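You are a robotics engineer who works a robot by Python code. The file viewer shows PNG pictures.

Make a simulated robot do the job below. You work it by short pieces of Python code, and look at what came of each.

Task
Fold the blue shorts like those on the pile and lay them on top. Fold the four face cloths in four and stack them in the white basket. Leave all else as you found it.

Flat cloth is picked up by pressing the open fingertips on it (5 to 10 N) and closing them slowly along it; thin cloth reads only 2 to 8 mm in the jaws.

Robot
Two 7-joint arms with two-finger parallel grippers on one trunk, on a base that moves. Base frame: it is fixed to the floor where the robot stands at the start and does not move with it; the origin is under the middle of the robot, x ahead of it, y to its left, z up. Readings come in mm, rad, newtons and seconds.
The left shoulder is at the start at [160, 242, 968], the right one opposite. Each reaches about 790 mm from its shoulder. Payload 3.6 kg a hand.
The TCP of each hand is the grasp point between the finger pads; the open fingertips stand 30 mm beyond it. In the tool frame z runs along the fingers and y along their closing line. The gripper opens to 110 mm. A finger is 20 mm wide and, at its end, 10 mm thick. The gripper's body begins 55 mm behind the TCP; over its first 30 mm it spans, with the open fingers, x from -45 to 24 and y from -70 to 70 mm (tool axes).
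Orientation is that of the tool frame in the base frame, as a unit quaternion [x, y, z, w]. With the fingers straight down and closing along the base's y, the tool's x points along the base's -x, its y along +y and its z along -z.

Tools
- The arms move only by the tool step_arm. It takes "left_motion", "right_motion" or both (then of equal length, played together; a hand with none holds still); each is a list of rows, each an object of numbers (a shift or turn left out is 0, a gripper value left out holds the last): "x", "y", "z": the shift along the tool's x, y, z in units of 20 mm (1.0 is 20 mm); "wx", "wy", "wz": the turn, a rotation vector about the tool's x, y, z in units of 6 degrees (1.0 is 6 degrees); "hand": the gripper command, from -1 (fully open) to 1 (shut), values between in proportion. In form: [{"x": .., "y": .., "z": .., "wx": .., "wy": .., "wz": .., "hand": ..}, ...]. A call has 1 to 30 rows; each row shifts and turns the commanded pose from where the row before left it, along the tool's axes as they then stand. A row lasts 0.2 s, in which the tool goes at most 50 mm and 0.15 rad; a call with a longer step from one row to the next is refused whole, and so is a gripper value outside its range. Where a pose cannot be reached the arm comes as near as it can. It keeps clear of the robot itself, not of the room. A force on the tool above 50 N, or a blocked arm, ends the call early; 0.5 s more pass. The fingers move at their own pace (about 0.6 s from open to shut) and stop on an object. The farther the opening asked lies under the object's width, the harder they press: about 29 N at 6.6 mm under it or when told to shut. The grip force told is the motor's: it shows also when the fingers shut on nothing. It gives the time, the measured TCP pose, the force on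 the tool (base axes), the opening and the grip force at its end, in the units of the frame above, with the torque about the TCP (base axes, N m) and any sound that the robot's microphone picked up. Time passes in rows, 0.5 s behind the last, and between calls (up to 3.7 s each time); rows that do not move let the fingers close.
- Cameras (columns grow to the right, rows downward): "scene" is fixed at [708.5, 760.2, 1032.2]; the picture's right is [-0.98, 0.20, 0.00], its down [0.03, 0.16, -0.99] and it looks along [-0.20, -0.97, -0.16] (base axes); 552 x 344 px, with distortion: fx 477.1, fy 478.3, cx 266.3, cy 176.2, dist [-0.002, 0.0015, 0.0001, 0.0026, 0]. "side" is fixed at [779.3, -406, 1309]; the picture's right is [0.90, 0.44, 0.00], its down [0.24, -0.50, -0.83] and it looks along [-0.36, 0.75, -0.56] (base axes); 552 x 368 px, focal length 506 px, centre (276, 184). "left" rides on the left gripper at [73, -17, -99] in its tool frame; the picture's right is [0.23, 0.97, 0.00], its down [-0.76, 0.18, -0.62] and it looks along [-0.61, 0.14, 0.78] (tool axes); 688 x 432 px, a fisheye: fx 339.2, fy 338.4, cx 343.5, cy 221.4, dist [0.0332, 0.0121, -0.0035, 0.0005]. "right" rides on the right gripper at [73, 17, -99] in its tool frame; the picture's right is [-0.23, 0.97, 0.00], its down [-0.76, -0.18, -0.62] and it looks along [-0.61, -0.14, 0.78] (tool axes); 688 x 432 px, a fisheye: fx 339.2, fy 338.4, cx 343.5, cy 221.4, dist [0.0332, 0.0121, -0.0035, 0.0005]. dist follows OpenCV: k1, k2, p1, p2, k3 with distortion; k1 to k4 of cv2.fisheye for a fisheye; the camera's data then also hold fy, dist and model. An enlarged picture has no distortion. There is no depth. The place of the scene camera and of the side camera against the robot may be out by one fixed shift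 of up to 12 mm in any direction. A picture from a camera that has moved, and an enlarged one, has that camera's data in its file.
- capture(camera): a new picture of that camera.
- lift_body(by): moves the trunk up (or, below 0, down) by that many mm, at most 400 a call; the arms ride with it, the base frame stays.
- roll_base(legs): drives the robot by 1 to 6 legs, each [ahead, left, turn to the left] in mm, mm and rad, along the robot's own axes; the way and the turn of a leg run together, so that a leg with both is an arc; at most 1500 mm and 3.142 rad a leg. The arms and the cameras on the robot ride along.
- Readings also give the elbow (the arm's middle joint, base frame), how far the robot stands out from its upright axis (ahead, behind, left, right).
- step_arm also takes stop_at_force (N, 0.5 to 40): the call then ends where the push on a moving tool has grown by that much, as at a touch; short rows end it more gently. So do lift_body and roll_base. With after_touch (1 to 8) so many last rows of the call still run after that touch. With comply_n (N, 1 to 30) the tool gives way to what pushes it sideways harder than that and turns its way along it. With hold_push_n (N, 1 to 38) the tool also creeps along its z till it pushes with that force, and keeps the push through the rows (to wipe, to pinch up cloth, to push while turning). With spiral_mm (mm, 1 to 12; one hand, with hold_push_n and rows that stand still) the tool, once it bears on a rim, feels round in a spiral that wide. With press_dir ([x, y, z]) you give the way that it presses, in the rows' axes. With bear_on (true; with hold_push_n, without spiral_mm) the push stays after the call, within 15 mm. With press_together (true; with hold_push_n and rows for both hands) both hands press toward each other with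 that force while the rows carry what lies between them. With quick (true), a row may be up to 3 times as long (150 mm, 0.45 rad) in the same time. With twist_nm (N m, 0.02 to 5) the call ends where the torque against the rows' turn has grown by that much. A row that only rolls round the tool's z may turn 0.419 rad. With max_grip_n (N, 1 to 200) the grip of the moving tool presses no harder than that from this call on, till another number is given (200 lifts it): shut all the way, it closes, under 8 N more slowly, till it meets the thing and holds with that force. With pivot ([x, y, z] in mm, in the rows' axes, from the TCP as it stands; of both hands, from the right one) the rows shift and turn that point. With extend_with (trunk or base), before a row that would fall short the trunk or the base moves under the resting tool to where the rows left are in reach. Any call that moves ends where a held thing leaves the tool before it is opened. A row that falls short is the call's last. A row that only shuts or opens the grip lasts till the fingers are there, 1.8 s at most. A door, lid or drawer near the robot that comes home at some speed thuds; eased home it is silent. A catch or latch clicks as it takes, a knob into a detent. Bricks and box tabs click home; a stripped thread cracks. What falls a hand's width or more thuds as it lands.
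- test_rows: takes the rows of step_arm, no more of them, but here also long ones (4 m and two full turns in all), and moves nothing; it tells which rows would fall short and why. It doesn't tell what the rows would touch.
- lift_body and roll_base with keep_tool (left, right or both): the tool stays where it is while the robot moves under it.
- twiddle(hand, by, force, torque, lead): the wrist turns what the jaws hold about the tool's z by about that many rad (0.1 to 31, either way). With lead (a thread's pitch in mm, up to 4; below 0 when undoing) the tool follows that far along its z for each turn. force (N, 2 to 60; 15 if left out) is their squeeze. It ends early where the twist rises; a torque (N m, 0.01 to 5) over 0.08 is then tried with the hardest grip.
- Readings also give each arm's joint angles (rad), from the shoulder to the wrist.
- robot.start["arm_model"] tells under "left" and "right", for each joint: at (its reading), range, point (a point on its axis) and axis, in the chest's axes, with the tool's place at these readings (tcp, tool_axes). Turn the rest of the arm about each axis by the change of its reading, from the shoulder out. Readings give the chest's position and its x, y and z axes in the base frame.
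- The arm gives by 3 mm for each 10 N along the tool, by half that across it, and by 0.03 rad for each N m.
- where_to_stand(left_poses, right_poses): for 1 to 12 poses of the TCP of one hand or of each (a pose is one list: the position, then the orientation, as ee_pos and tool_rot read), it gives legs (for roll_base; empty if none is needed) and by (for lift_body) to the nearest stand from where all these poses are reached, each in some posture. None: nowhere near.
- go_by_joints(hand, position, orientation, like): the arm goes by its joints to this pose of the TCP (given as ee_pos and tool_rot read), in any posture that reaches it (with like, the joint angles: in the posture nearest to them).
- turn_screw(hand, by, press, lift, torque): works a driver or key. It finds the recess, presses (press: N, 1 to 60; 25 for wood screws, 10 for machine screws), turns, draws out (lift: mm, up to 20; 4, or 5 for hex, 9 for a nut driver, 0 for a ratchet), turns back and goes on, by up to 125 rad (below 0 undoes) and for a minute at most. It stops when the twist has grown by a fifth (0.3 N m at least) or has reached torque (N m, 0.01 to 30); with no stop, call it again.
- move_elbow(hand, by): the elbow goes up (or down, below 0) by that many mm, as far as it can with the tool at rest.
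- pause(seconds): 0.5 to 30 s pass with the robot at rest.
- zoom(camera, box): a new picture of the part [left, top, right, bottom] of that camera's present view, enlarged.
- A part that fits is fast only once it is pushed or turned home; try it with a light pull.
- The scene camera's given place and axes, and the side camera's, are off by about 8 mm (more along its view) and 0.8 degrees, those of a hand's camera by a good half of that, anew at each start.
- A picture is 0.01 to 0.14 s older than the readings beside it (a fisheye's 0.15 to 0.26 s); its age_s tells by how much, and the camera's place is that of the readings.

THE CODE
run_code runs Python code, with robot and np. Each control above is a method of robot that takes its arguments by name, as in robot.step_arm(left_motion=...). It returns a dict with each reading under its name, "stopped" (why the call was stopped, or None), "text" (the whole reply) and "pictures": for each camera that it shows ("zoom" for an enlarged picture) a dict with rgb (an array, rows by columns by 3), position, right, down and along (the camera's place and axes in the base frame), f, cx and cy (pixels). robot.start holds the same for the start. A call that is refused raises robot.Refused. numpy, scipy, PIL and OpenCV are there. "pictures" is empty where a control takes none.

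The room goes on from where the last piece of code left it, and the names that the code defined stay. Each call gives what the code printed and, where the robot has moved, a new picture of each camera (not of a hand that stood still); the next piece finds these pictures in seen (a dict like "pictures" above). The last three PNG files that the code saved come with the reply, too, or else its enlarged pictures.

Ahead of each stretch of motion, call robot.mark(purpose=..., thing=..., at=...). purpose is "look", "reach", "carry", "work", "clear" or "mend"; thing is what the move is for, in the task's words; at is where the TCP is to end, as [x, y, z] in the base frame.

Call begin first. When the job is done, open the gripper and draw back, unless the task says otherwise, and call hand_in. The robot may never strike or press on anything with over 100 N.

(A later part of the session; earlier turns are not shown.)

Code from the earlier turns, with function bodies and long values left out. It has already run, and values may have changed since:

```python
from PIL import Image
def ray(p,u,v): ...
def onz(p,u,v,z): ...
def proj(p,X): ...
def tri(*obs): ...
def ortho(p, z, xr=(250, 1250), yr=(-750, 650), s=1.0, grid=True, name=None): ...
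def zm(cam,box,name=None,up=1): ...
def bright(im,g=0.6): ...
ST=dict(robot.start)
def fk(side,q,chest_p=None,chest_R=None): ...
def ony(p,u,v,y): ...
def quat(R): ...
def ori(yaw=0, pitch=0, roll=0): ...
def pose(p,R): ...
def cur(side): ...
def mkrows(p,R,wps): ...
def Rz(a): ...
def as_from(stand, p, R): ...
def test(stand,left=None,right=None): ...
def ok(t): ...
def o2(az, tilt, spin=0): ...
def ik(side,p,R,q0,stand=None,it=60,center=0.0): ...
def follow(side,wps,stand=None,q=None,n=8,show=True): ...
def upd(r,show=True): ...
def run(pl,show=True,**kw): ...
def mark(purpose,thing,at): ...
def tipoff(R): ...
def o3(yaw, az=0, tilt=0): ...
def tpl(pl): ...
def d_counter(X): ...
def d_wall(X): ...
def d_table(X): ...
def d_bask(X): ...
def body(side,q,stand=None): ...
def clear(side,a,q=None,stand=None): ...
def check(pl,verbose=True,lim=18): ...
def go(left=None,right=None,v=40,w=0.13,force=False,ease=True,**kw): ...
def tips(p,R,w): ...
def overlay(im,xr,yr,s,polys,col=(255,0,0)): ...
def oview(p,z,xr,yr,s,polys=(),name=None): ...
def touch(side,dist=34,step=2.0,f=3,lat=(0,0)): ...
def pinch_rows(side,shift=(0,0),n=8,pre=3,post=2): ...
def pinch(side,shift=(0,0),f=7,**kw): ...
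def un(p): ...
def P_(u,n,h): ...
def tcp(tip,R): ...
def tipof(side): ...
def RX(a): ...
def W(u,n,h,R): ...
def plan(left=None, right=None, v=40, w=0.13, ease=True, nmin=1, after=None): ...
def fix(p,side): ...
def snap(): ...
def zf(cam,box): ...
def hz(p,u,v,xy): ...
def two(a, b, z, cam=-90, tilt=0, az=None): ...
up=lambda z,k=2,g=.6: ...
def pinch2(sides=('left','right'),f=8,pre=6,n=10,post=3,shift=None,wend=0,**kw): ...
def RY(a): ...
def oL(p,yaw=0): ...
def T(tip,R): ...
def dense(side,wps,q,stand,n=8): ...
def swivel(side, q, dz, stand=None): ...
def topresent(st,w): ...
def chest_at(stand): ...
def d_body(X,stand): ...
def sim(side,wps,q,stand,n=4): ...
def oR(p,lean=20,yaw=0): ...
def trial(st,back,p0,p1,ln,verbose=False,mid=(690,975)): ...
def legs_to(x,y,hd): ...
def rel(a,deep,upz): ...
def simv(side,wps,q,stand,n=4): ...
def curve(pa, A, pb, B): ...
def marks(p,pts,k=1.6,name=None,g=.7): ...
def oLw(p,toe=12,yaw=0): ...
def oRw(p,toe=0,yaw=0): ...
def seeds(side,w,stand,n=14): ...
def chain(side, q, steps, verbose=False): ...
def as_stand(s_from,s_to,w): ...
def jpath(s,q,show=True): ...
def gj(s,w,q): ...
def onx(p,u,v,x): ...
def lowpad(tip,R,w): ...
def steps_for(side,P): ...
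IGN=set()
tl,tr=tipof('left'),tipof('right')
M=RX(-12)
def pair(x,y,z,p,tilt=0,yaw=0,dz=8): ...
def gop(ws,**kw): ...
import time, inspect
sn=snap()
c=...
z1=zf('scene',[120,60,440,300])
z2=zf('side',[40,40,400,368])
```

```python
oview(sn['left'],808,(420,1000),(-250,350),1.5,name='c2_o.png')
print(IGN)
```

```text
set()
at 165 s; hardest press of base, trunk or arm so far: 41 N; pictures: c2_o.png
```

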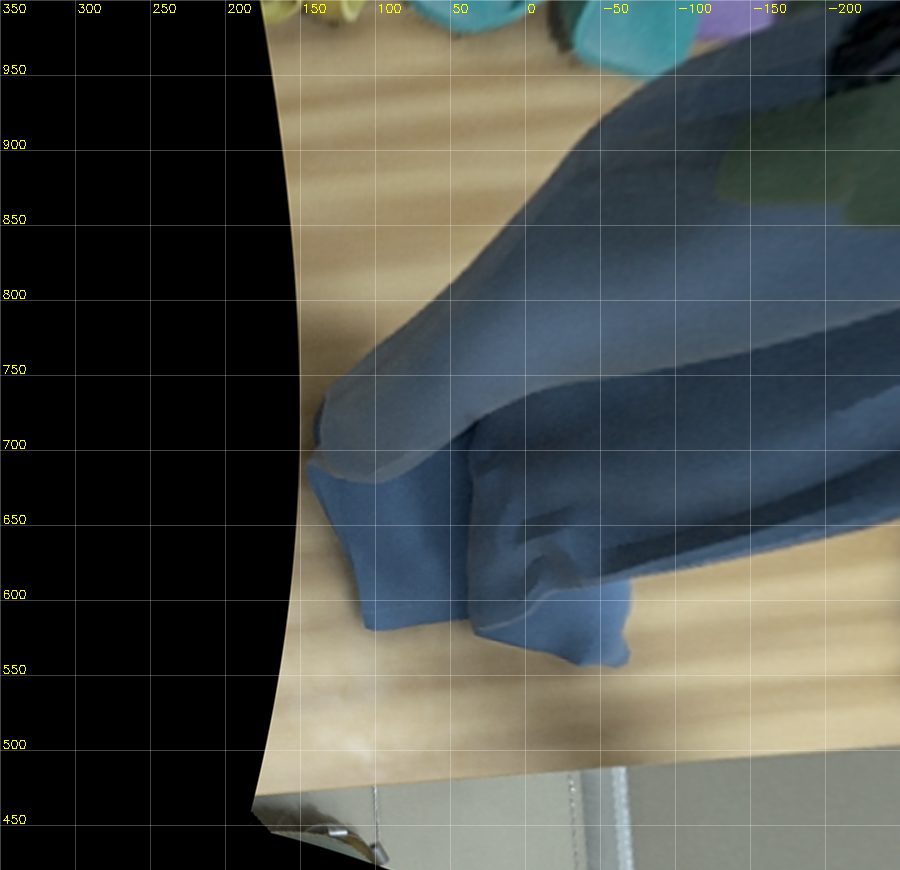

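```python
mark('mend','blue shorts',[750,-20,1150])
r=upd(robot.roll_base(legs=legs_to(105,-55,0)))
print(tipof('left').round(),tipof('right').round())
sn=snap()
z1=zf('scene',[80,80,360,300])
Image.fromarray(up(sn['left'],1.5,.7)).save('c3_l.png');Image.fromarray(up(sn['side'],1.5,.7)).save('c3_d.png');Image.fromarray(up(z1,1.5,.6)).save('c3_s.png')
```

```text
left [ 754.5   50.3 1146.9] F [-0.4, -1.0, -0.1] w 7.0 g 10.5 elb [ 451.  275. 1237.] q [ 1.5   0.36 -1.19  1.29  1.52 -1.6  -0.3 ]
right [ 754.8  -90.3 1155.6] F [0.2, 2.0, -2.1] w 7.0 g 10.5 elb [ 461. -308. 1204.] q [ 1.37  0.12 -0.9   1.19  1.31 -1.82 -0.25]
base [103.7, -57.1, 0.004] chest [134.8, -54.0, 1274.4] t 166.8
  > hardest press of base, trunk or arm so far: 41 N
  > stops so far: 1
[ 768.   46. 1125.] [ 768.  -86. 1134.]
at 168 s; hardest press of base, trunk or arm so far: 41 N; pictures: scene, right, left, side, c3_l.png, c3_d.png, c3_s.png
```

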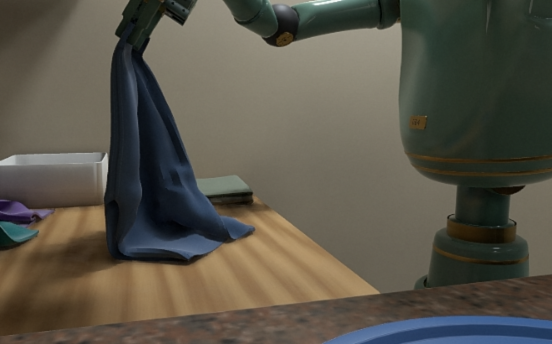

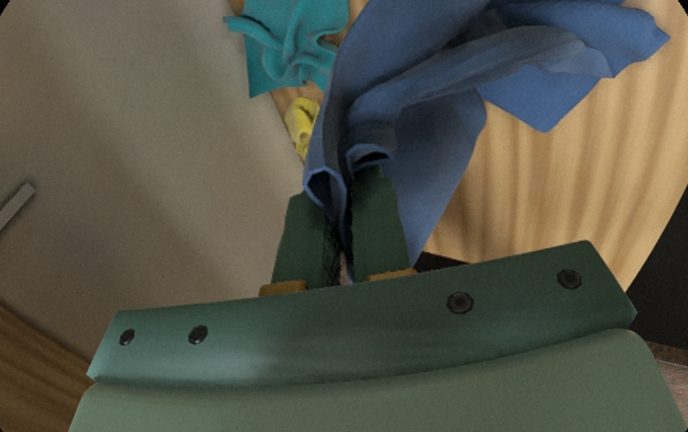

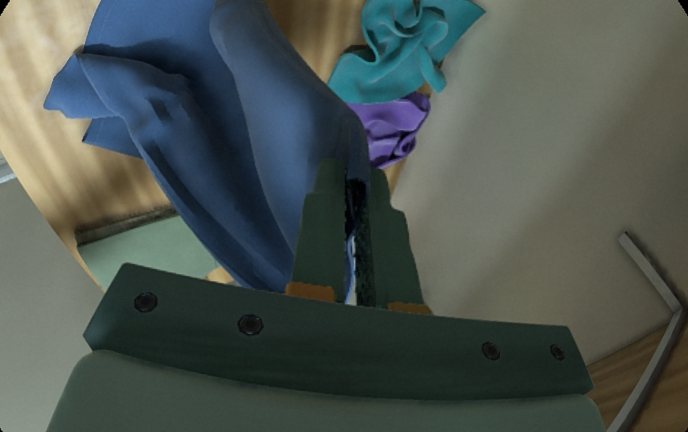

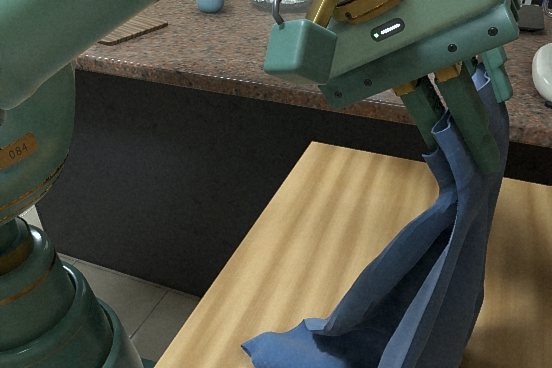

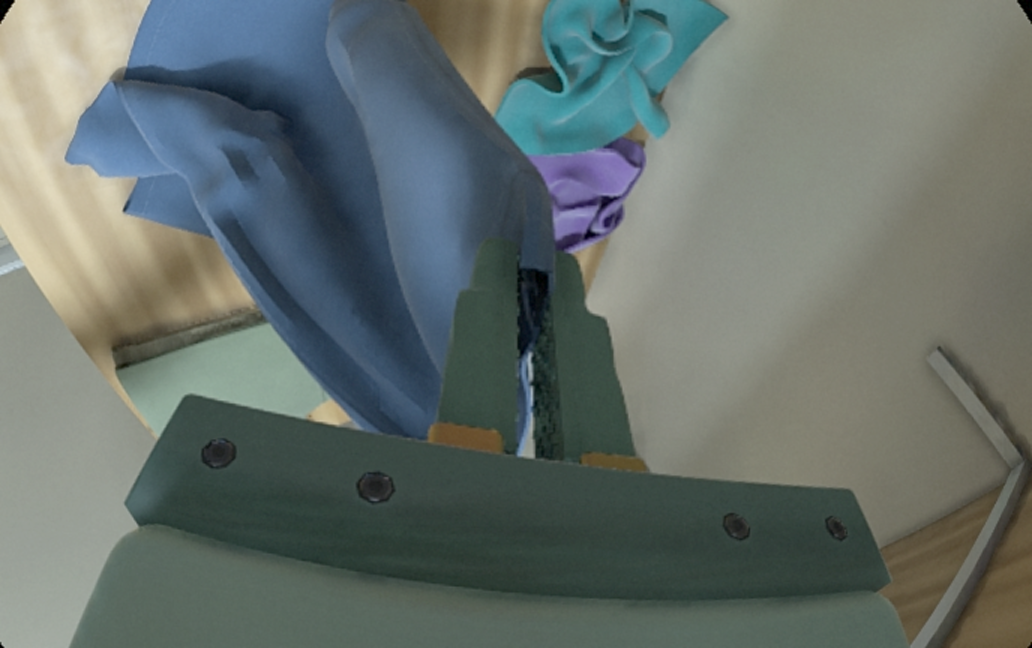

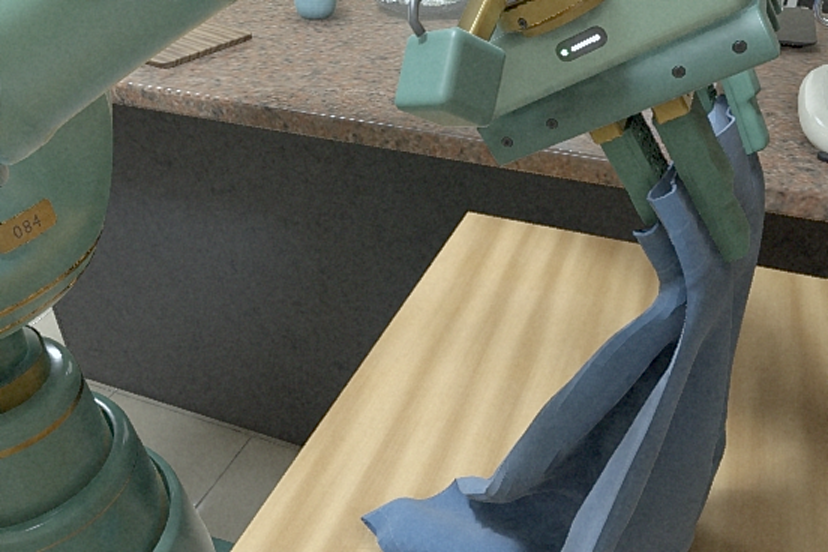

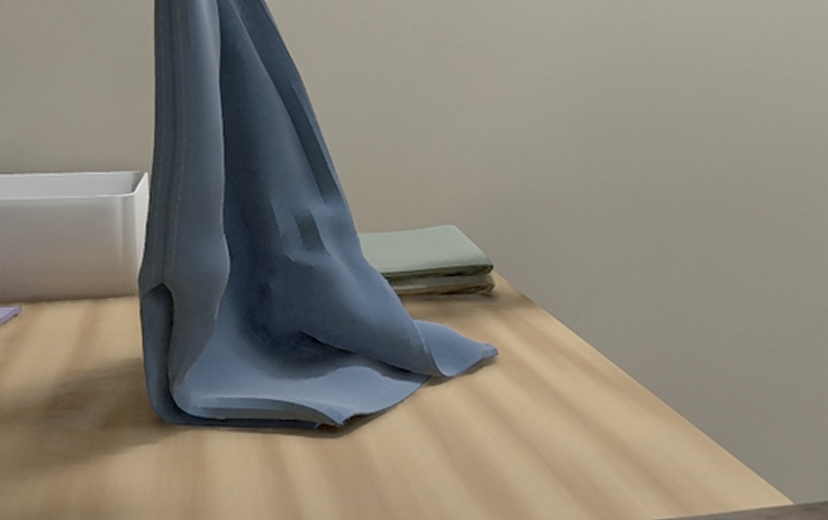

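```python
mark('mend','blue shorts',[875,-40,1040])
gop([pair(785,-40,1050,35)],v=35)
r=upd(robot.roll_base(legs=legs_to(200,-70,0)))
print(tipof('left').round(),tipof('right').round())
def look(n,box=[40,80,320,300],cams=('left','right')):
    global sn,z1
    sn=snap();z1=zf('scene',box)
    for c in cams: Image.fromarray(up(sn[c],1.5,.7)).save(f'{n}_{c}.png')
    Image.fromarray(up(z1,1.5,.6)).save(f'{n}_s.png')
look('c4')
```

```text
left clear {} elbow end [ 448.  255. 1195.] zmin 1195.0 q [ 1.36  0.3  -1.23  1.2   1.27 -1.36 -0.36] ikerr 0 
right clear {} elbow end [ 447. -323. 1162.] zmin 1162.0 q [ 1.23  0.17 -0.94  1.17  1.11 -1.55 -0.39] ikerr 0 
4 rows: every row is in reach
left [ 770.1   28.3 1067.5] F [-0.1, 0.3, -0.6] w 7.0 g 10.3 elb [ 448.  254. 1195.] q [ 1.36  0.3  -1.23  1.2   1.28 -1.37 -0.36]
right [ 769.9 -109.6 1075.4] F [0.1, 0.3, -0.9] w 7.0 g 9.7 elb [ 447. -323. 1162.] q [ 1.23  0.17 -0.94  1.18  1.12 -1.56 -0.39]
base [103.5, -57.0, 0.003] chest [134.6, -54.3, 1274.4] t 169.8
  > left joints allow a turn about the tool's z of: [2.618, -4.014]
  > right joints allow a turn about the tool's z of: [4.014, -2.618]
  > hardest press of base, trunk or arm so far: 41 N
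  > stops so far: 1
left [ 864.8   11.9 1067.8] F [-0.4, 0.3, -0.3] w 7.0 g 10.5 elb [ 544.  240. 1195.] q [ 1.36  0.3  -1.23  1.2   1.28 -1.37 -0.36]
right [ 864.5 -125.7 1075.1] F [-0.2, 0.3, -1.3] w 7.3 g 10.7 elb [ 540. -338. 1162.] q [ 1.23  0.17 -0.94  1.18  1.12 -1.55 -0.39]
base [197.6, -69.8, 0.006] chest [228.9, -67.8, 1274.6] t 171.9
  > hardest press of base, trunk or arm so far: 41 N
  > stops so far: 1
[ 879.    7. 1047.] [ 879. -121. 1054.]
at 172 s; hardest press of base, trunk or arm so far: 41 N; pictures: scene, right, left, side, c4_left.png, c4_right.png, c4_s.png
```

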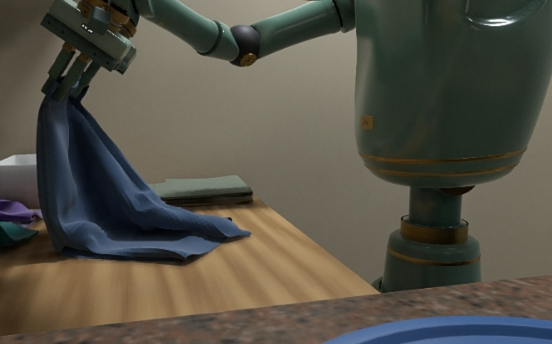

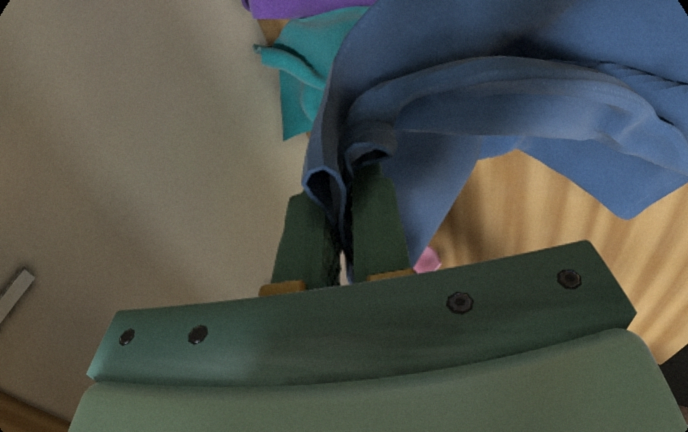

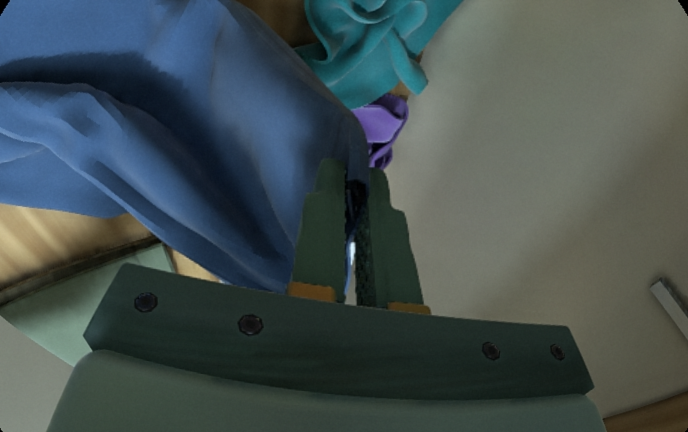

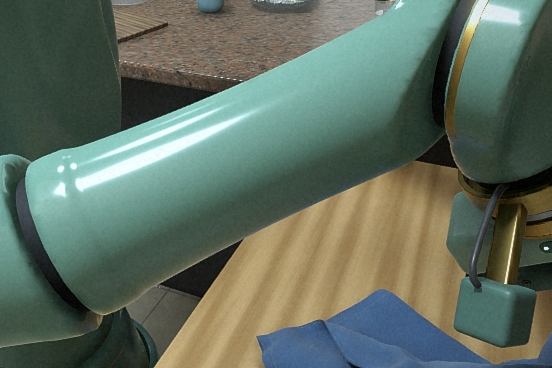

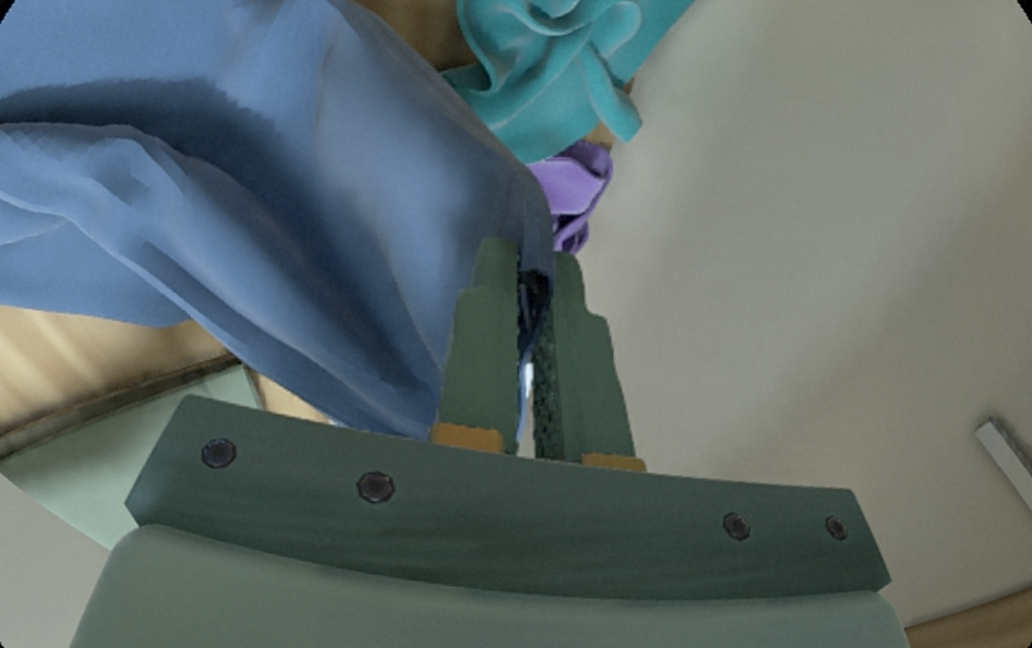

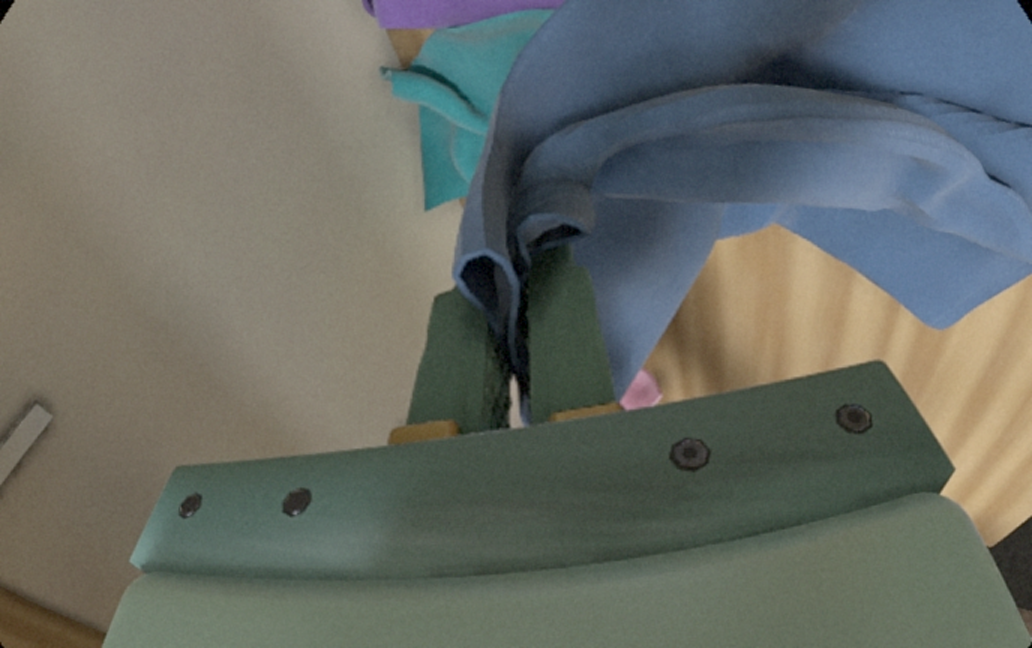

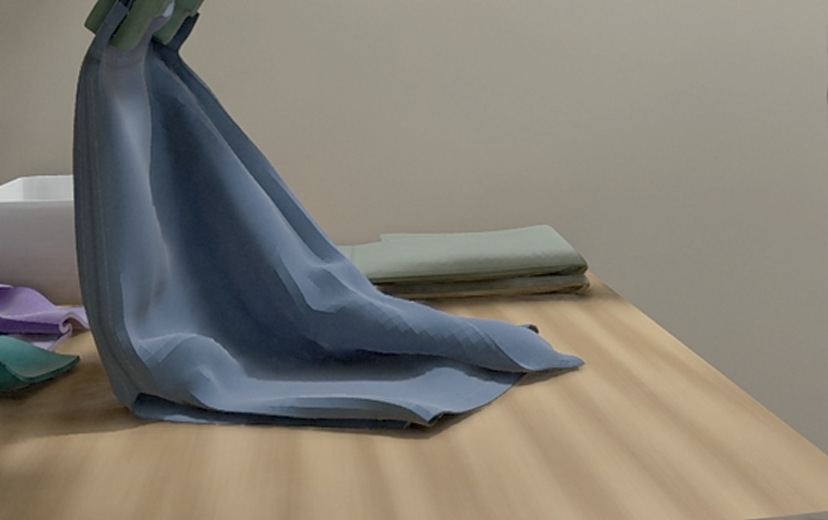

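```python
mark('mend','blue shorts',[450,150,1200])
gop([pair(830,-57,1140,32),pair(760,-57,1180,30)],v=40)
r=upd(robot.roll_base(legs=legs_to(-90,120,0)))
print(tipof('left').round(),tipof('right').round())
look('c5',[150,30,450,300])
```

```text
left clear {} elbow end [ 537.  293. 1265.] zmin 1203.0 q [ 1.59  0.48 -1.21  1.73  1.74 -1.88  0.15] ikerr 0 
right clear {} elbow end [ 548. -378. 1211.] zmin 1169.0 q [ 1.39  0.3  -0.9   1.69  1.71 -2.24  0.24] ikerr 0 
6 rows: every row is in reach
left [ 747.2   13.1 1197.4] F [-0.3, -1.0, -0.6] w 7.0 g 10.4 elb [ 537.  294. 1266.] q [ 1.59  0.48 -1.22  1.74  1.74 -1.87  0.16]
right [ 747.4 -126.2 1204.9] F [0.5, 1.8, -2.1] w 7.0 g 10.9 elb [ 548. -382. 1215.] q [ 1.4   0.31 -0.93  1.7   1.72 -2.22  0.25]
base [197.5, -69.7, 0.006] chest [229.3, -67.5, 1274.5] t 174.0
  > left joints allow a turn about the tool's z of: [3.142, -2.793]
  > right joints allow a turn about the tool's z of: [2.793, -3.316]
  > hardest press of base, trunk or arm so far: 41 N
  > stops so far: 1
left [ 461.9  201.9 1197.9] F [0.0, -0.4, -0.5] w 7.0 g 10.3 elb [ 256.  486. 1267.] q [ 1.59  0.48 -1.22  1.73  1.74 -1.87  0.16]
right [ 460.4   63.  1205.3] F [-0.1, 0.9, -1.7] w 7.0 g 10.6 elb [ 258. -189. 1215.] q [ 1.4   0.31 -0.93  1.69  1.72 -2.22  0.24]
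base [-88.8, 129.7, -0.007] chest [-57.2, 128.4, 1274.3] t 177.2
  > hardest press of base, trunk or arm so far: 41 N
  > stops so far: 1
[ 475.  197. 1176.] [ 473.   67. 1183.]
at 178 s; hardest press of base, trunk or arm so far: 41 N; pictures: scene, right, left, side, c5_left.png, c5_right.png, c5_s.png
```

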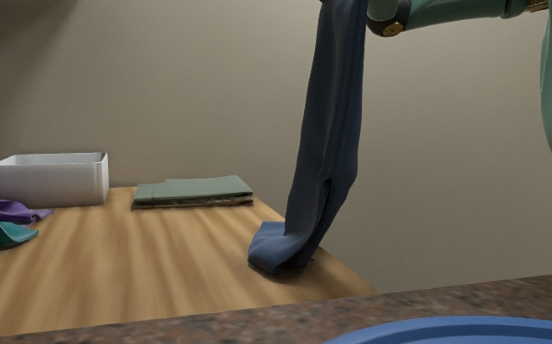

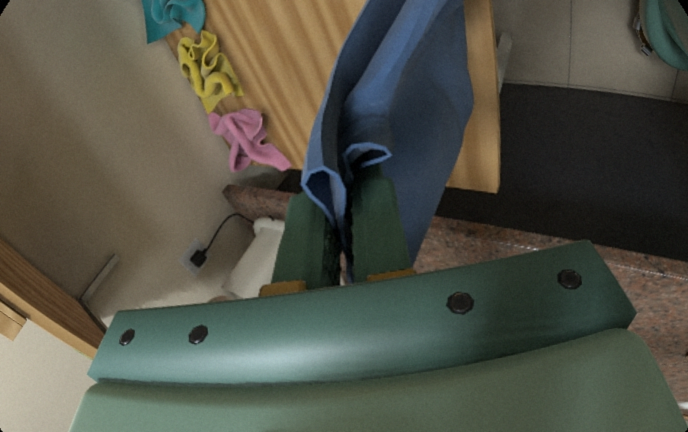

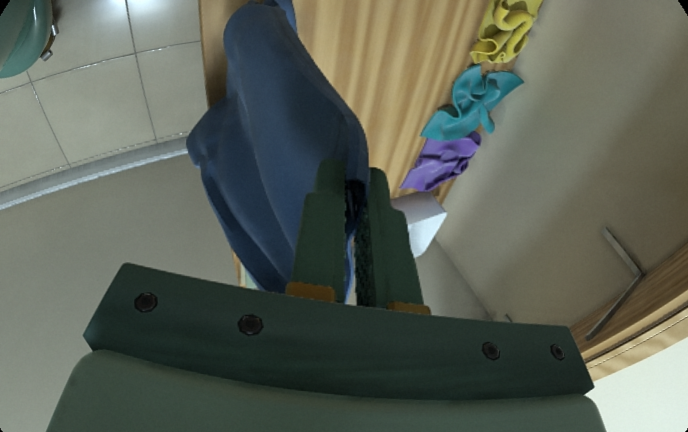

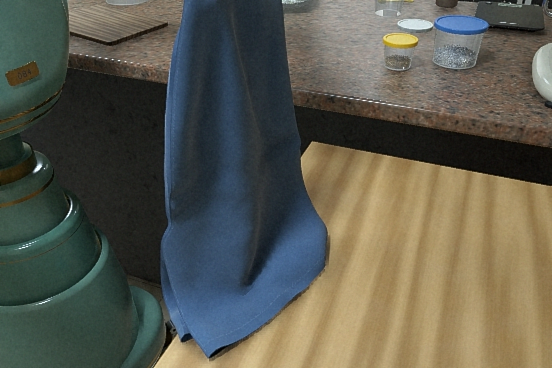

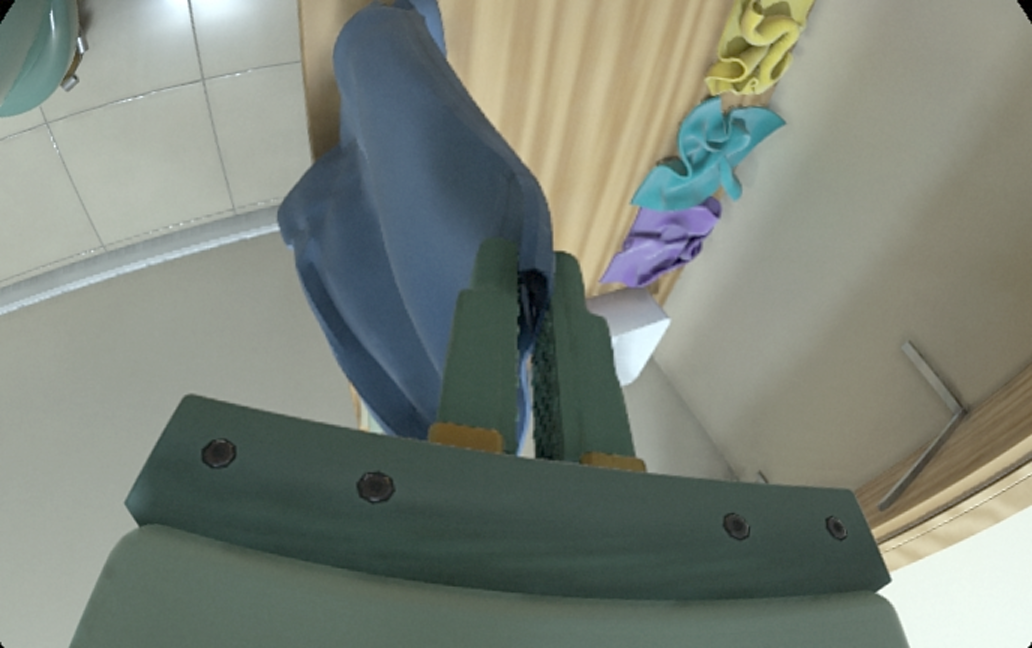

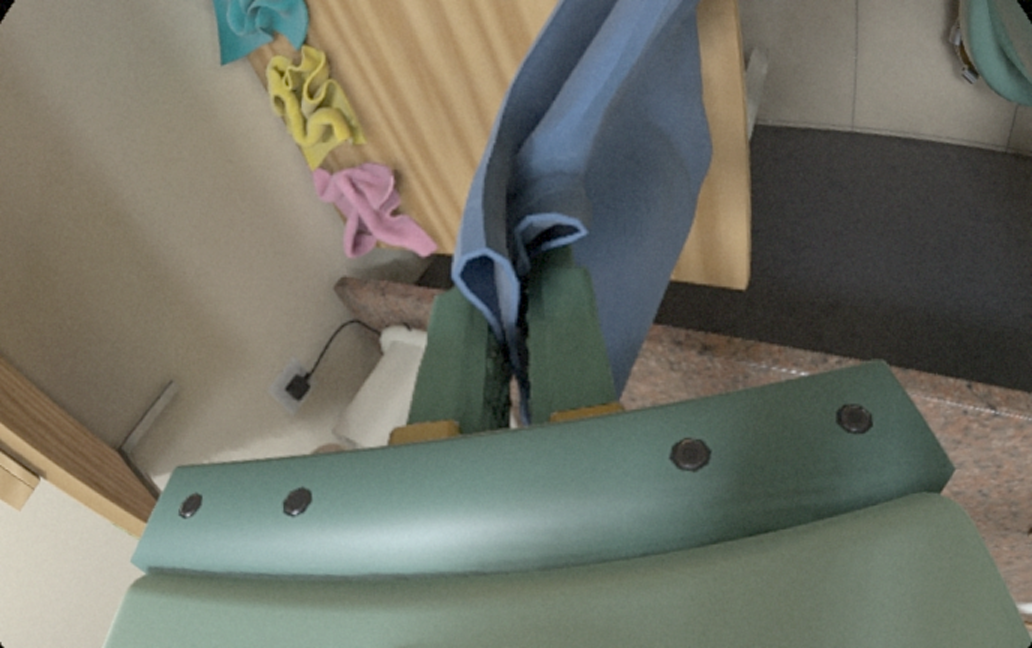

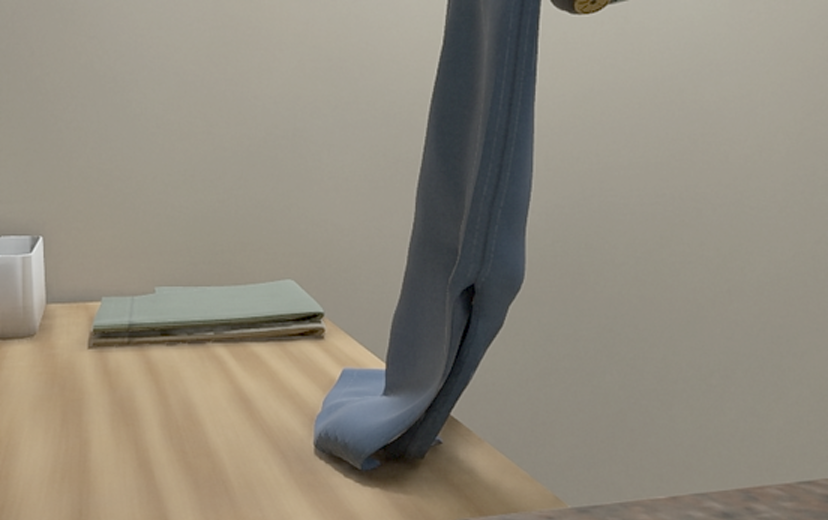

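```python
z2=zf('side',[120,180,400,368]);Image.fromarray(up(z2,1.5,.7)).save('c6_d.png')
mark('mend','blue shorts',[830,-60,1310])
gop([pair(500,130,1290,42,dz=0)],v=35)
r=upd(robot.roll_base(legs=legs_to(240,-60,0)))
print(tipof('left').round(),tipof('right').round())
look('c6',[20,30,320,300],cams=('left',))
```

```text
left clear {} elbow end [ 258.  471. 1318.] zmin 1273.0 q [ 1.76  0.42 -1.15  1.64  1.72 -1.92  0.12] ikerr 0 
right clear {} elbow end [ 266. -176. 1264.] zmin 1221.0 q [ 1.56  0.26 -0.85  1.61  1.64 -2.22  0.13] ikerr 0 
5 rows: every row is in reach
left [ 482.4  199.5 1309. ] F [0.0, 0.3, -0.9] w 7.0 g 10.6 elb [ 257.  472. 1320.] q [ 1.77  0.43 -1.16  1.65  1.72 -1.92  0.13]
right [ 482.4   61.5 1308.8] F [0.0, 0.4, -1.6] w 7.0 g 10.6 elb [ 266. -176. 1265.] q [ 1.56  0.26 -0.85  1.62  1.64 -2.22  0.14]
base [-88.7, 129.6, -0.007] chest [-57.2, 128.7, 1273.8] t 179.9
  > left joints allow a turn about the tool's z of: [3.142, -2.967]
  > right joints allow a turn about the tool's z of: [2.793, -3.142]
  > hardest press of base, trunk or arm so far: 41 N
  > stops so far: 1
left [ 813.9   10.6 1309.3] F [-0.3, 0.2, -1.1] w 7.0 g 10.2 elb [ 588.  282. 1320.] q [ 1.77  0.43 -1.16  1.65  1.72 -1.92  0.13]
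right [ 814.8 -128.  1309. ] F [0.0, 0.4, -1.6] w 7.0 g 10.3 elb [ 599. -367. 1265.] q [ 1.56  0.26 -0.85  1.62  1.64 -2.22  0.14]
base [241.2, -61.3, -0.007] chest [274.9, -62.6, 1274.0] t 185.0
  > hardest press of base, trunk or arm so far: 41 N
  > stops so far: 1
[ 831.    6. 1290.] [ 832. -124. 1290.]
at 186 s; hardest press of base, trunk or arm so far: 41 N; pictures: scene, right, left, side, c6_d.png, c6_left.png, c6_s.png
```

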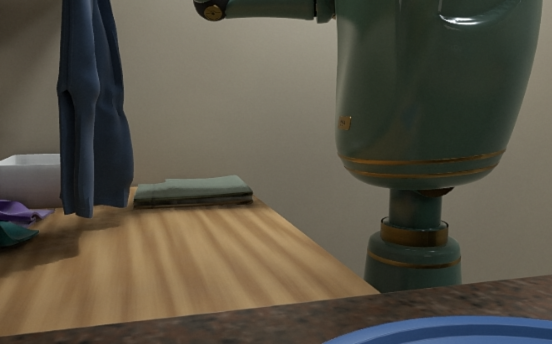

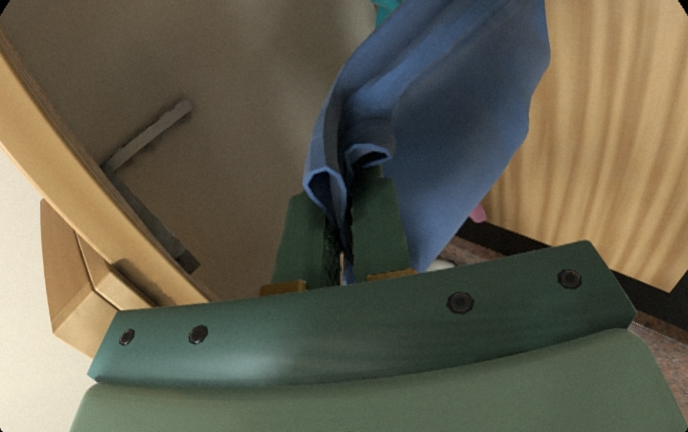

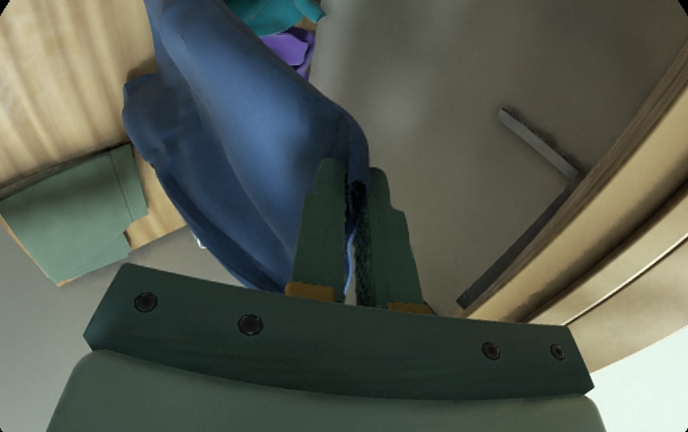

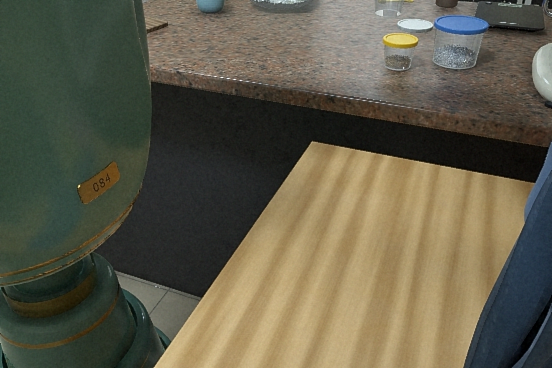

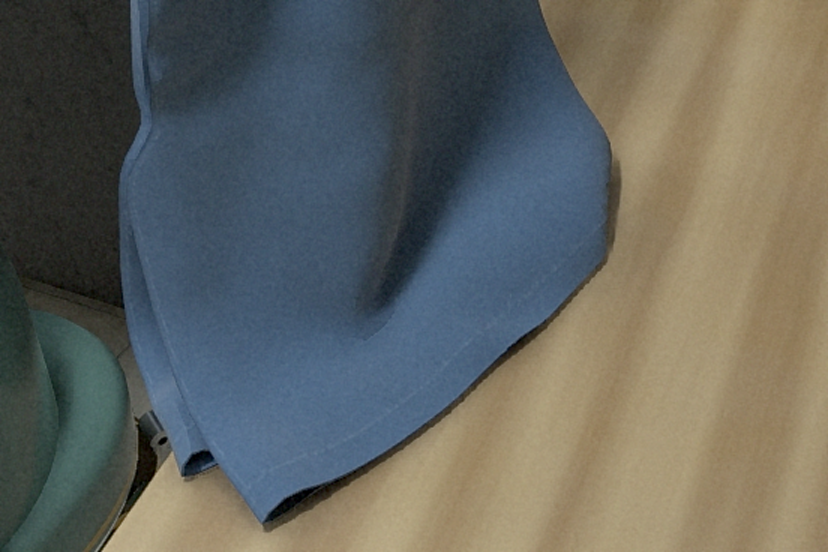

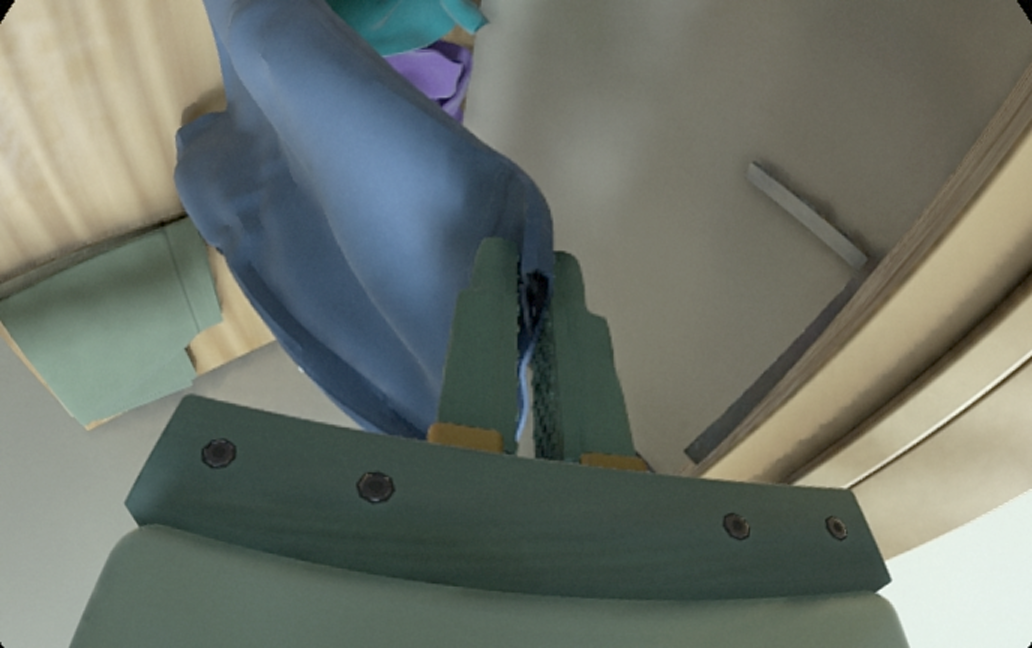

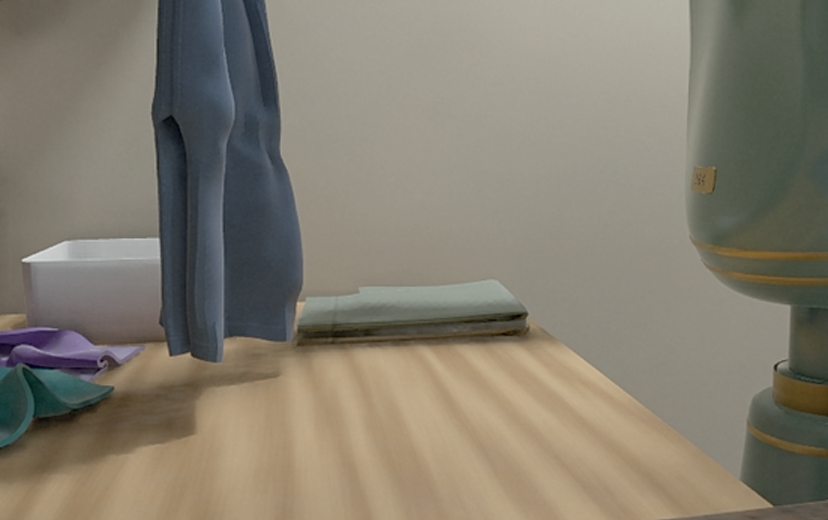

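```python
mark('work','blue shorts',[560,140,1200])
gop([pair(815,-50,1245,42,dz=0),pair(775,-20,1205,42,dz=0),pair(740,5,1185,42,dz=0)],v=30)
r=upd(robot.roll_base(legs=legs_to(90,75,0)))
print(tipof('left').round(),tipof('right').round())
sn=snap();z1=zf('scene',[100,90,380,300]);z2=zf('side',[150,140,490,368])
Image.fromarray(up(z1,1.5,.6)).save('c7_s.png');Image.fromarray(up(z2,1.5,.7)).save('c7_d.png')
```

```text
left clear {} elbow end [ 537.  378. 1260.] zmin 1260.0 q [ 1.56  0.78 -1.2   2.23  1.61 -1.86  0.32] ikerr 0 
right clear {} elbow end [ 595. -355. 1211.] zmin 1211.0 q [ 1.41  0.24 -1.09  1.99  1.58 -2.3   0.59] ikerr 0 
7 rows: every row is in reach
left [ 723.3   74.6 1203.9] F [-0.2, 0.0, -0.8] w 7.0 g 10.2 elb [ 537.  379. 1262.] q [ 1.56  0.79 -1.21  2.23  1.6  -1.85  0.32]
right [ 722.4  -64.5 1203.6] F [0.2, 0.7, -1.3] w 7.0 g 10.3 elb [ 595. -355. 1213.] q [ 1.41  0.24 -1.09  2.    1.59 -2.3   0.6 ]
base [241.1, -61.2, -0.007] chest [275.1, -62.7, 1274.3] t 188.5
  > left joints allow a turn about the tool's z of: [3.316, -2.618]
  > right joints allow a turn about the tool's z of: [2.269, -3.491]
  > hardest press of base, trunk or arm so far: 41 N
  > stops so far: 1
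left [ 572.8  213.5 1202.7] F [0.1, 0.0, -1.1] w 7.0 g 10.0 elb [ 384.  516. 1262.] q [ 1.56  0.78 -1.21  2.23  1.6  -1.86  0.32]
right [ 573.6   74.3 1202.9] F [0.2, 0.8, -1.6] w 7.0 g 10.1 elb [ 446. -217. 1212.] q [ 1.41  0.24 -1.09  2.    1.58 -2.29  0.59]
base [94.9, 67.9, 0.001] chest [125.5, 73.6, 1274.2] t 190.6
  > hardest press of base, trunk or arm so far: 41 N
  > stops so far: 1
[ 590.  209. 1184.] [ 591.   79. 1184.]
at 192 s; hardest press of base, trunk or arm so far: 41 N; pictures: scene, right, left, side, c7_s.png, c7_d.png
```

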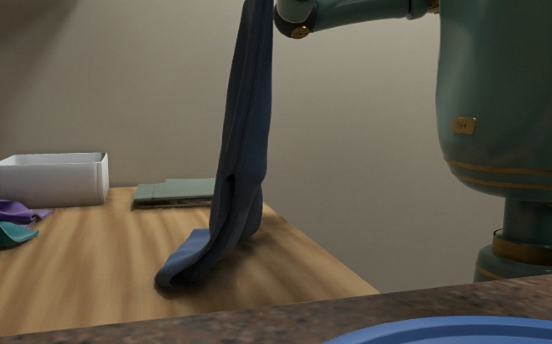

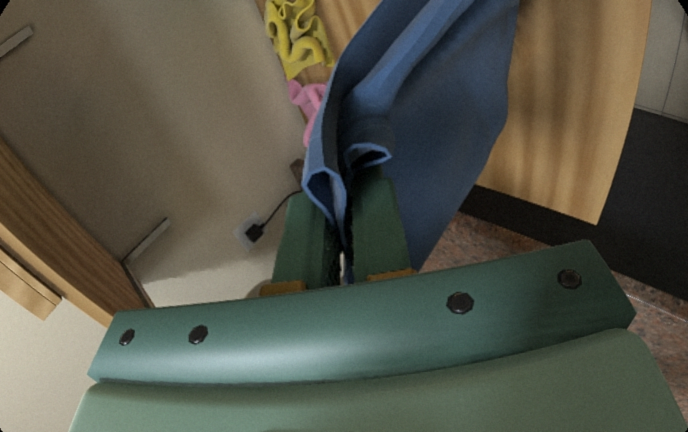

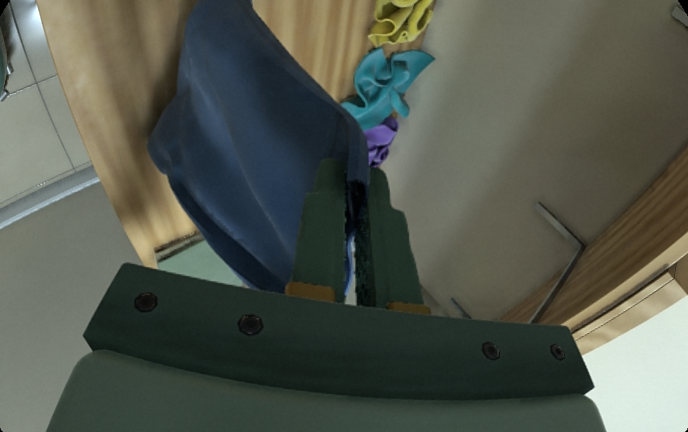

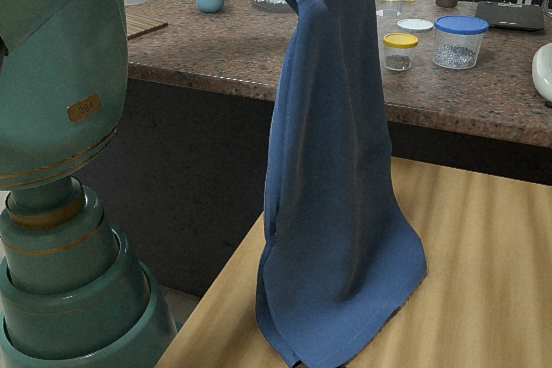

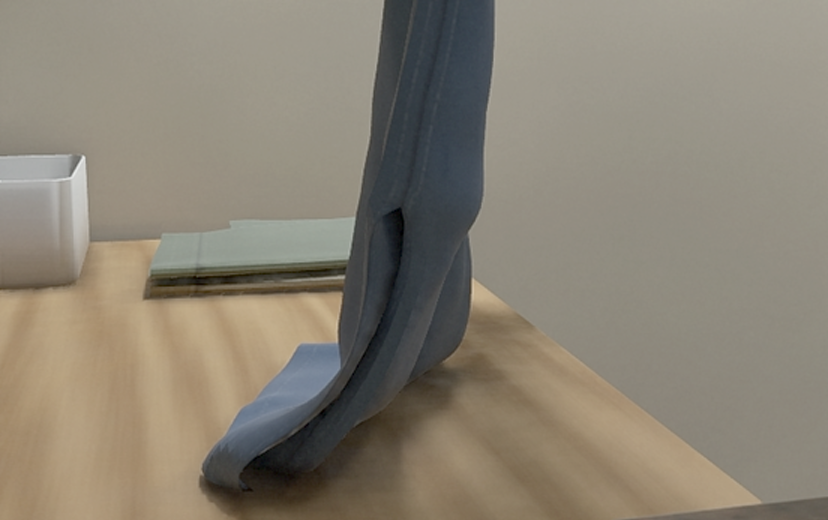

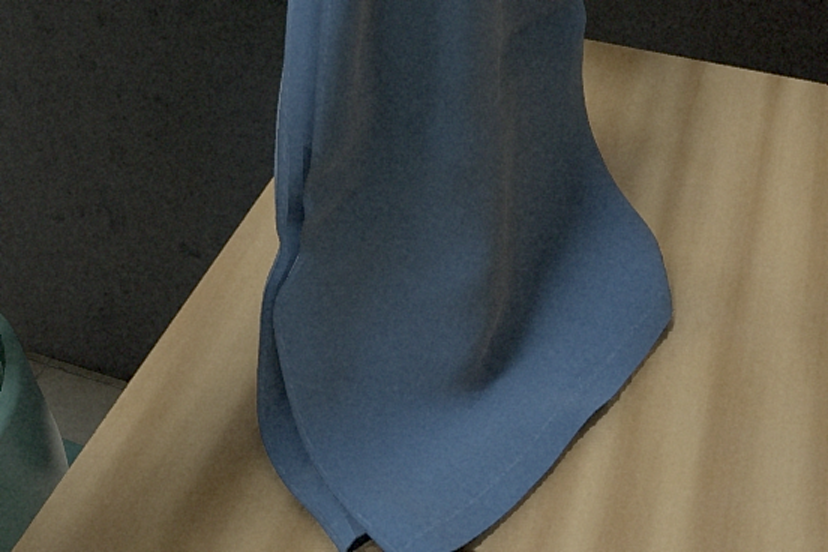

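```python
z1=zf('scene',[140,205,270,305]);Image.fromarray(up(z1,2,.5)).save('c8_s.png')
oview(sn['side'],806,(440,800),(-80,320),2,name='c8_o.png')
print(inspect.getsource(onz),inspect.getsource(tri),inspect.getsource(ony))
```

```text
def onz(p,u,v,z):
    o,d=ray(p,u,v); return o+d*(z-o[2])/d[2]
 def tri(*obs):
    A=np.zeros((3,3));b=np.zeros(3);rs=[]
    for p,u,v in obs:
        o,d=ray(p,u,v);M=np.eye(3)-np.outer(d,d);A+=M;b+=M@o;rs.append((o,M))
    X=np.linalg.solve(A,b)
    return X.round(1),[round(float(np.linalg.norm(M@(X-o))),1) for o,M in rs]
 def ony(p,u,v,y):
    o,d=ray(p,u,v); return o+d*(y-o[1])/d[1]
at 193 s; hardest press of base, trunk or arm so far: 41 N; pictures: c8_s.png, c8_o.png
```

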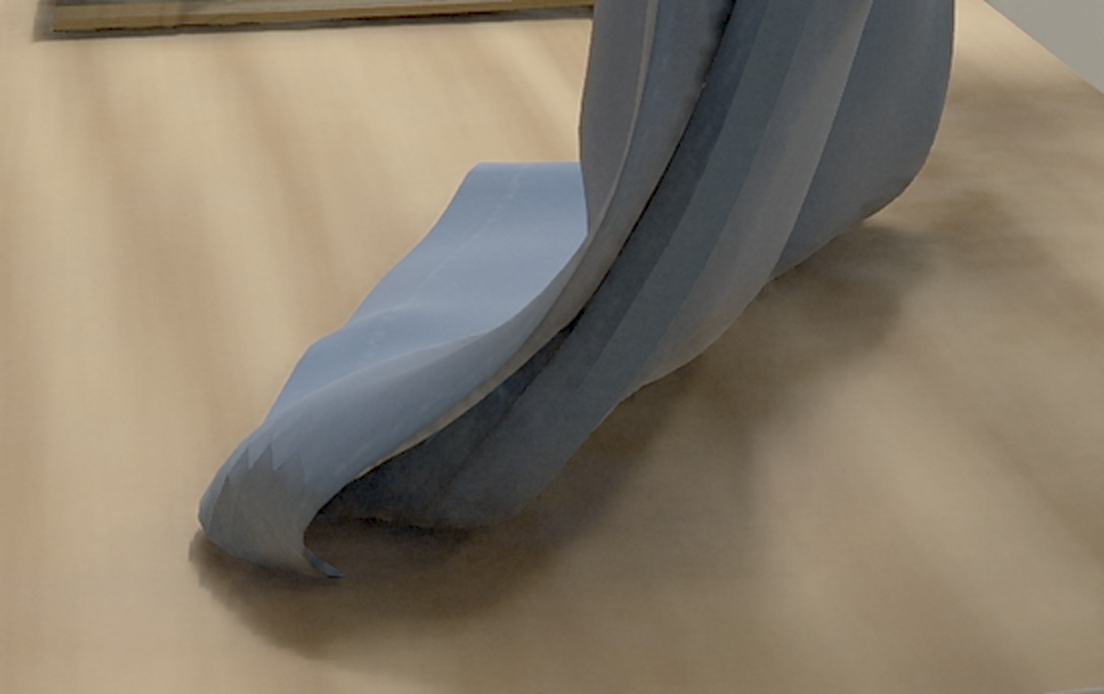

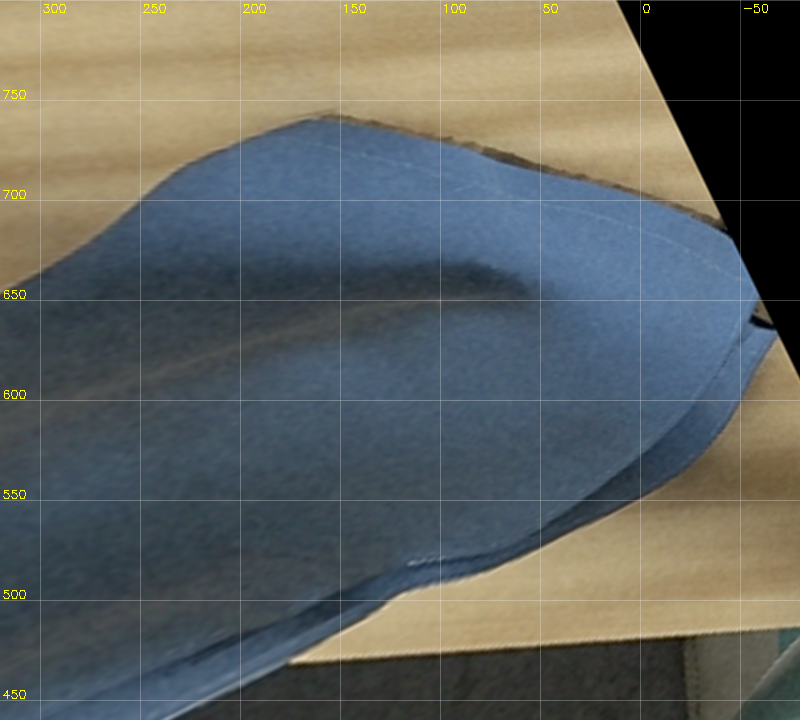

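```python
mark('work','blue shorts',[560,70,1215])
gop([pair(580,70,1197,42,dz=-6)],v=25)
def lk2(n):
    global sn,z1
    sn=snap();z1=zf('scene',[120,170,330,310]);Image.fromarray(up(z1,2,.5)).save(n+'_s.png')
    oview(sn['side'],806,(400,800),(-120,320),2,name=n+'_o.png')
lk2('c9')
```

```text
left clear {} elbow end [ 426.  453. 1287.] zmin 1264.0 q [ 1.67  0.55 -1.29  2.15  1.66 -1.97  0.53] ikerr 0 
right clear {} elbow end [ 429. -286. 1213.] zmin 1211.0 q [ 1.39  0.46 -1.    2.17  1.7  -2.29  0.55] ikerr 0 
5 rows: every row is in reach
left [ 561.5  139.9 1219.2] F [-0.1, -0.4, -1.1] w 7.0 g 10.6 elb [ 425.  453. 1290.] q [ 1.68  0.55 -1.3   2.15  1.66 -1.96  0.54]
right [5.6160e+02 8.0000e-01 1.2132e+03] F [-0.1, 0.7, -1.4] w 7.0 g 10.4 elb [ 427. -287. 1213.] q [ 1.39  0.47 -1.    2.17  1.69 -2.28  0.55]
base [95.1, 67.7, 0.001] chest [124.5, 73.6, 1274.4] t 194.1
  > left joints allow a turn about the tool's z of: [3.491, -2.443]
  > right joints allow a turn about the tool's z of: [2.443, -3.665]
  > hardest press of base, trunk or arm so far: 41 N
  > stops so far: 1
at 195 s; hardest press of base, trunk or arm so far: 41 N; pictures: scene, right, left, side, c9_s.png, c9_o.png
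```

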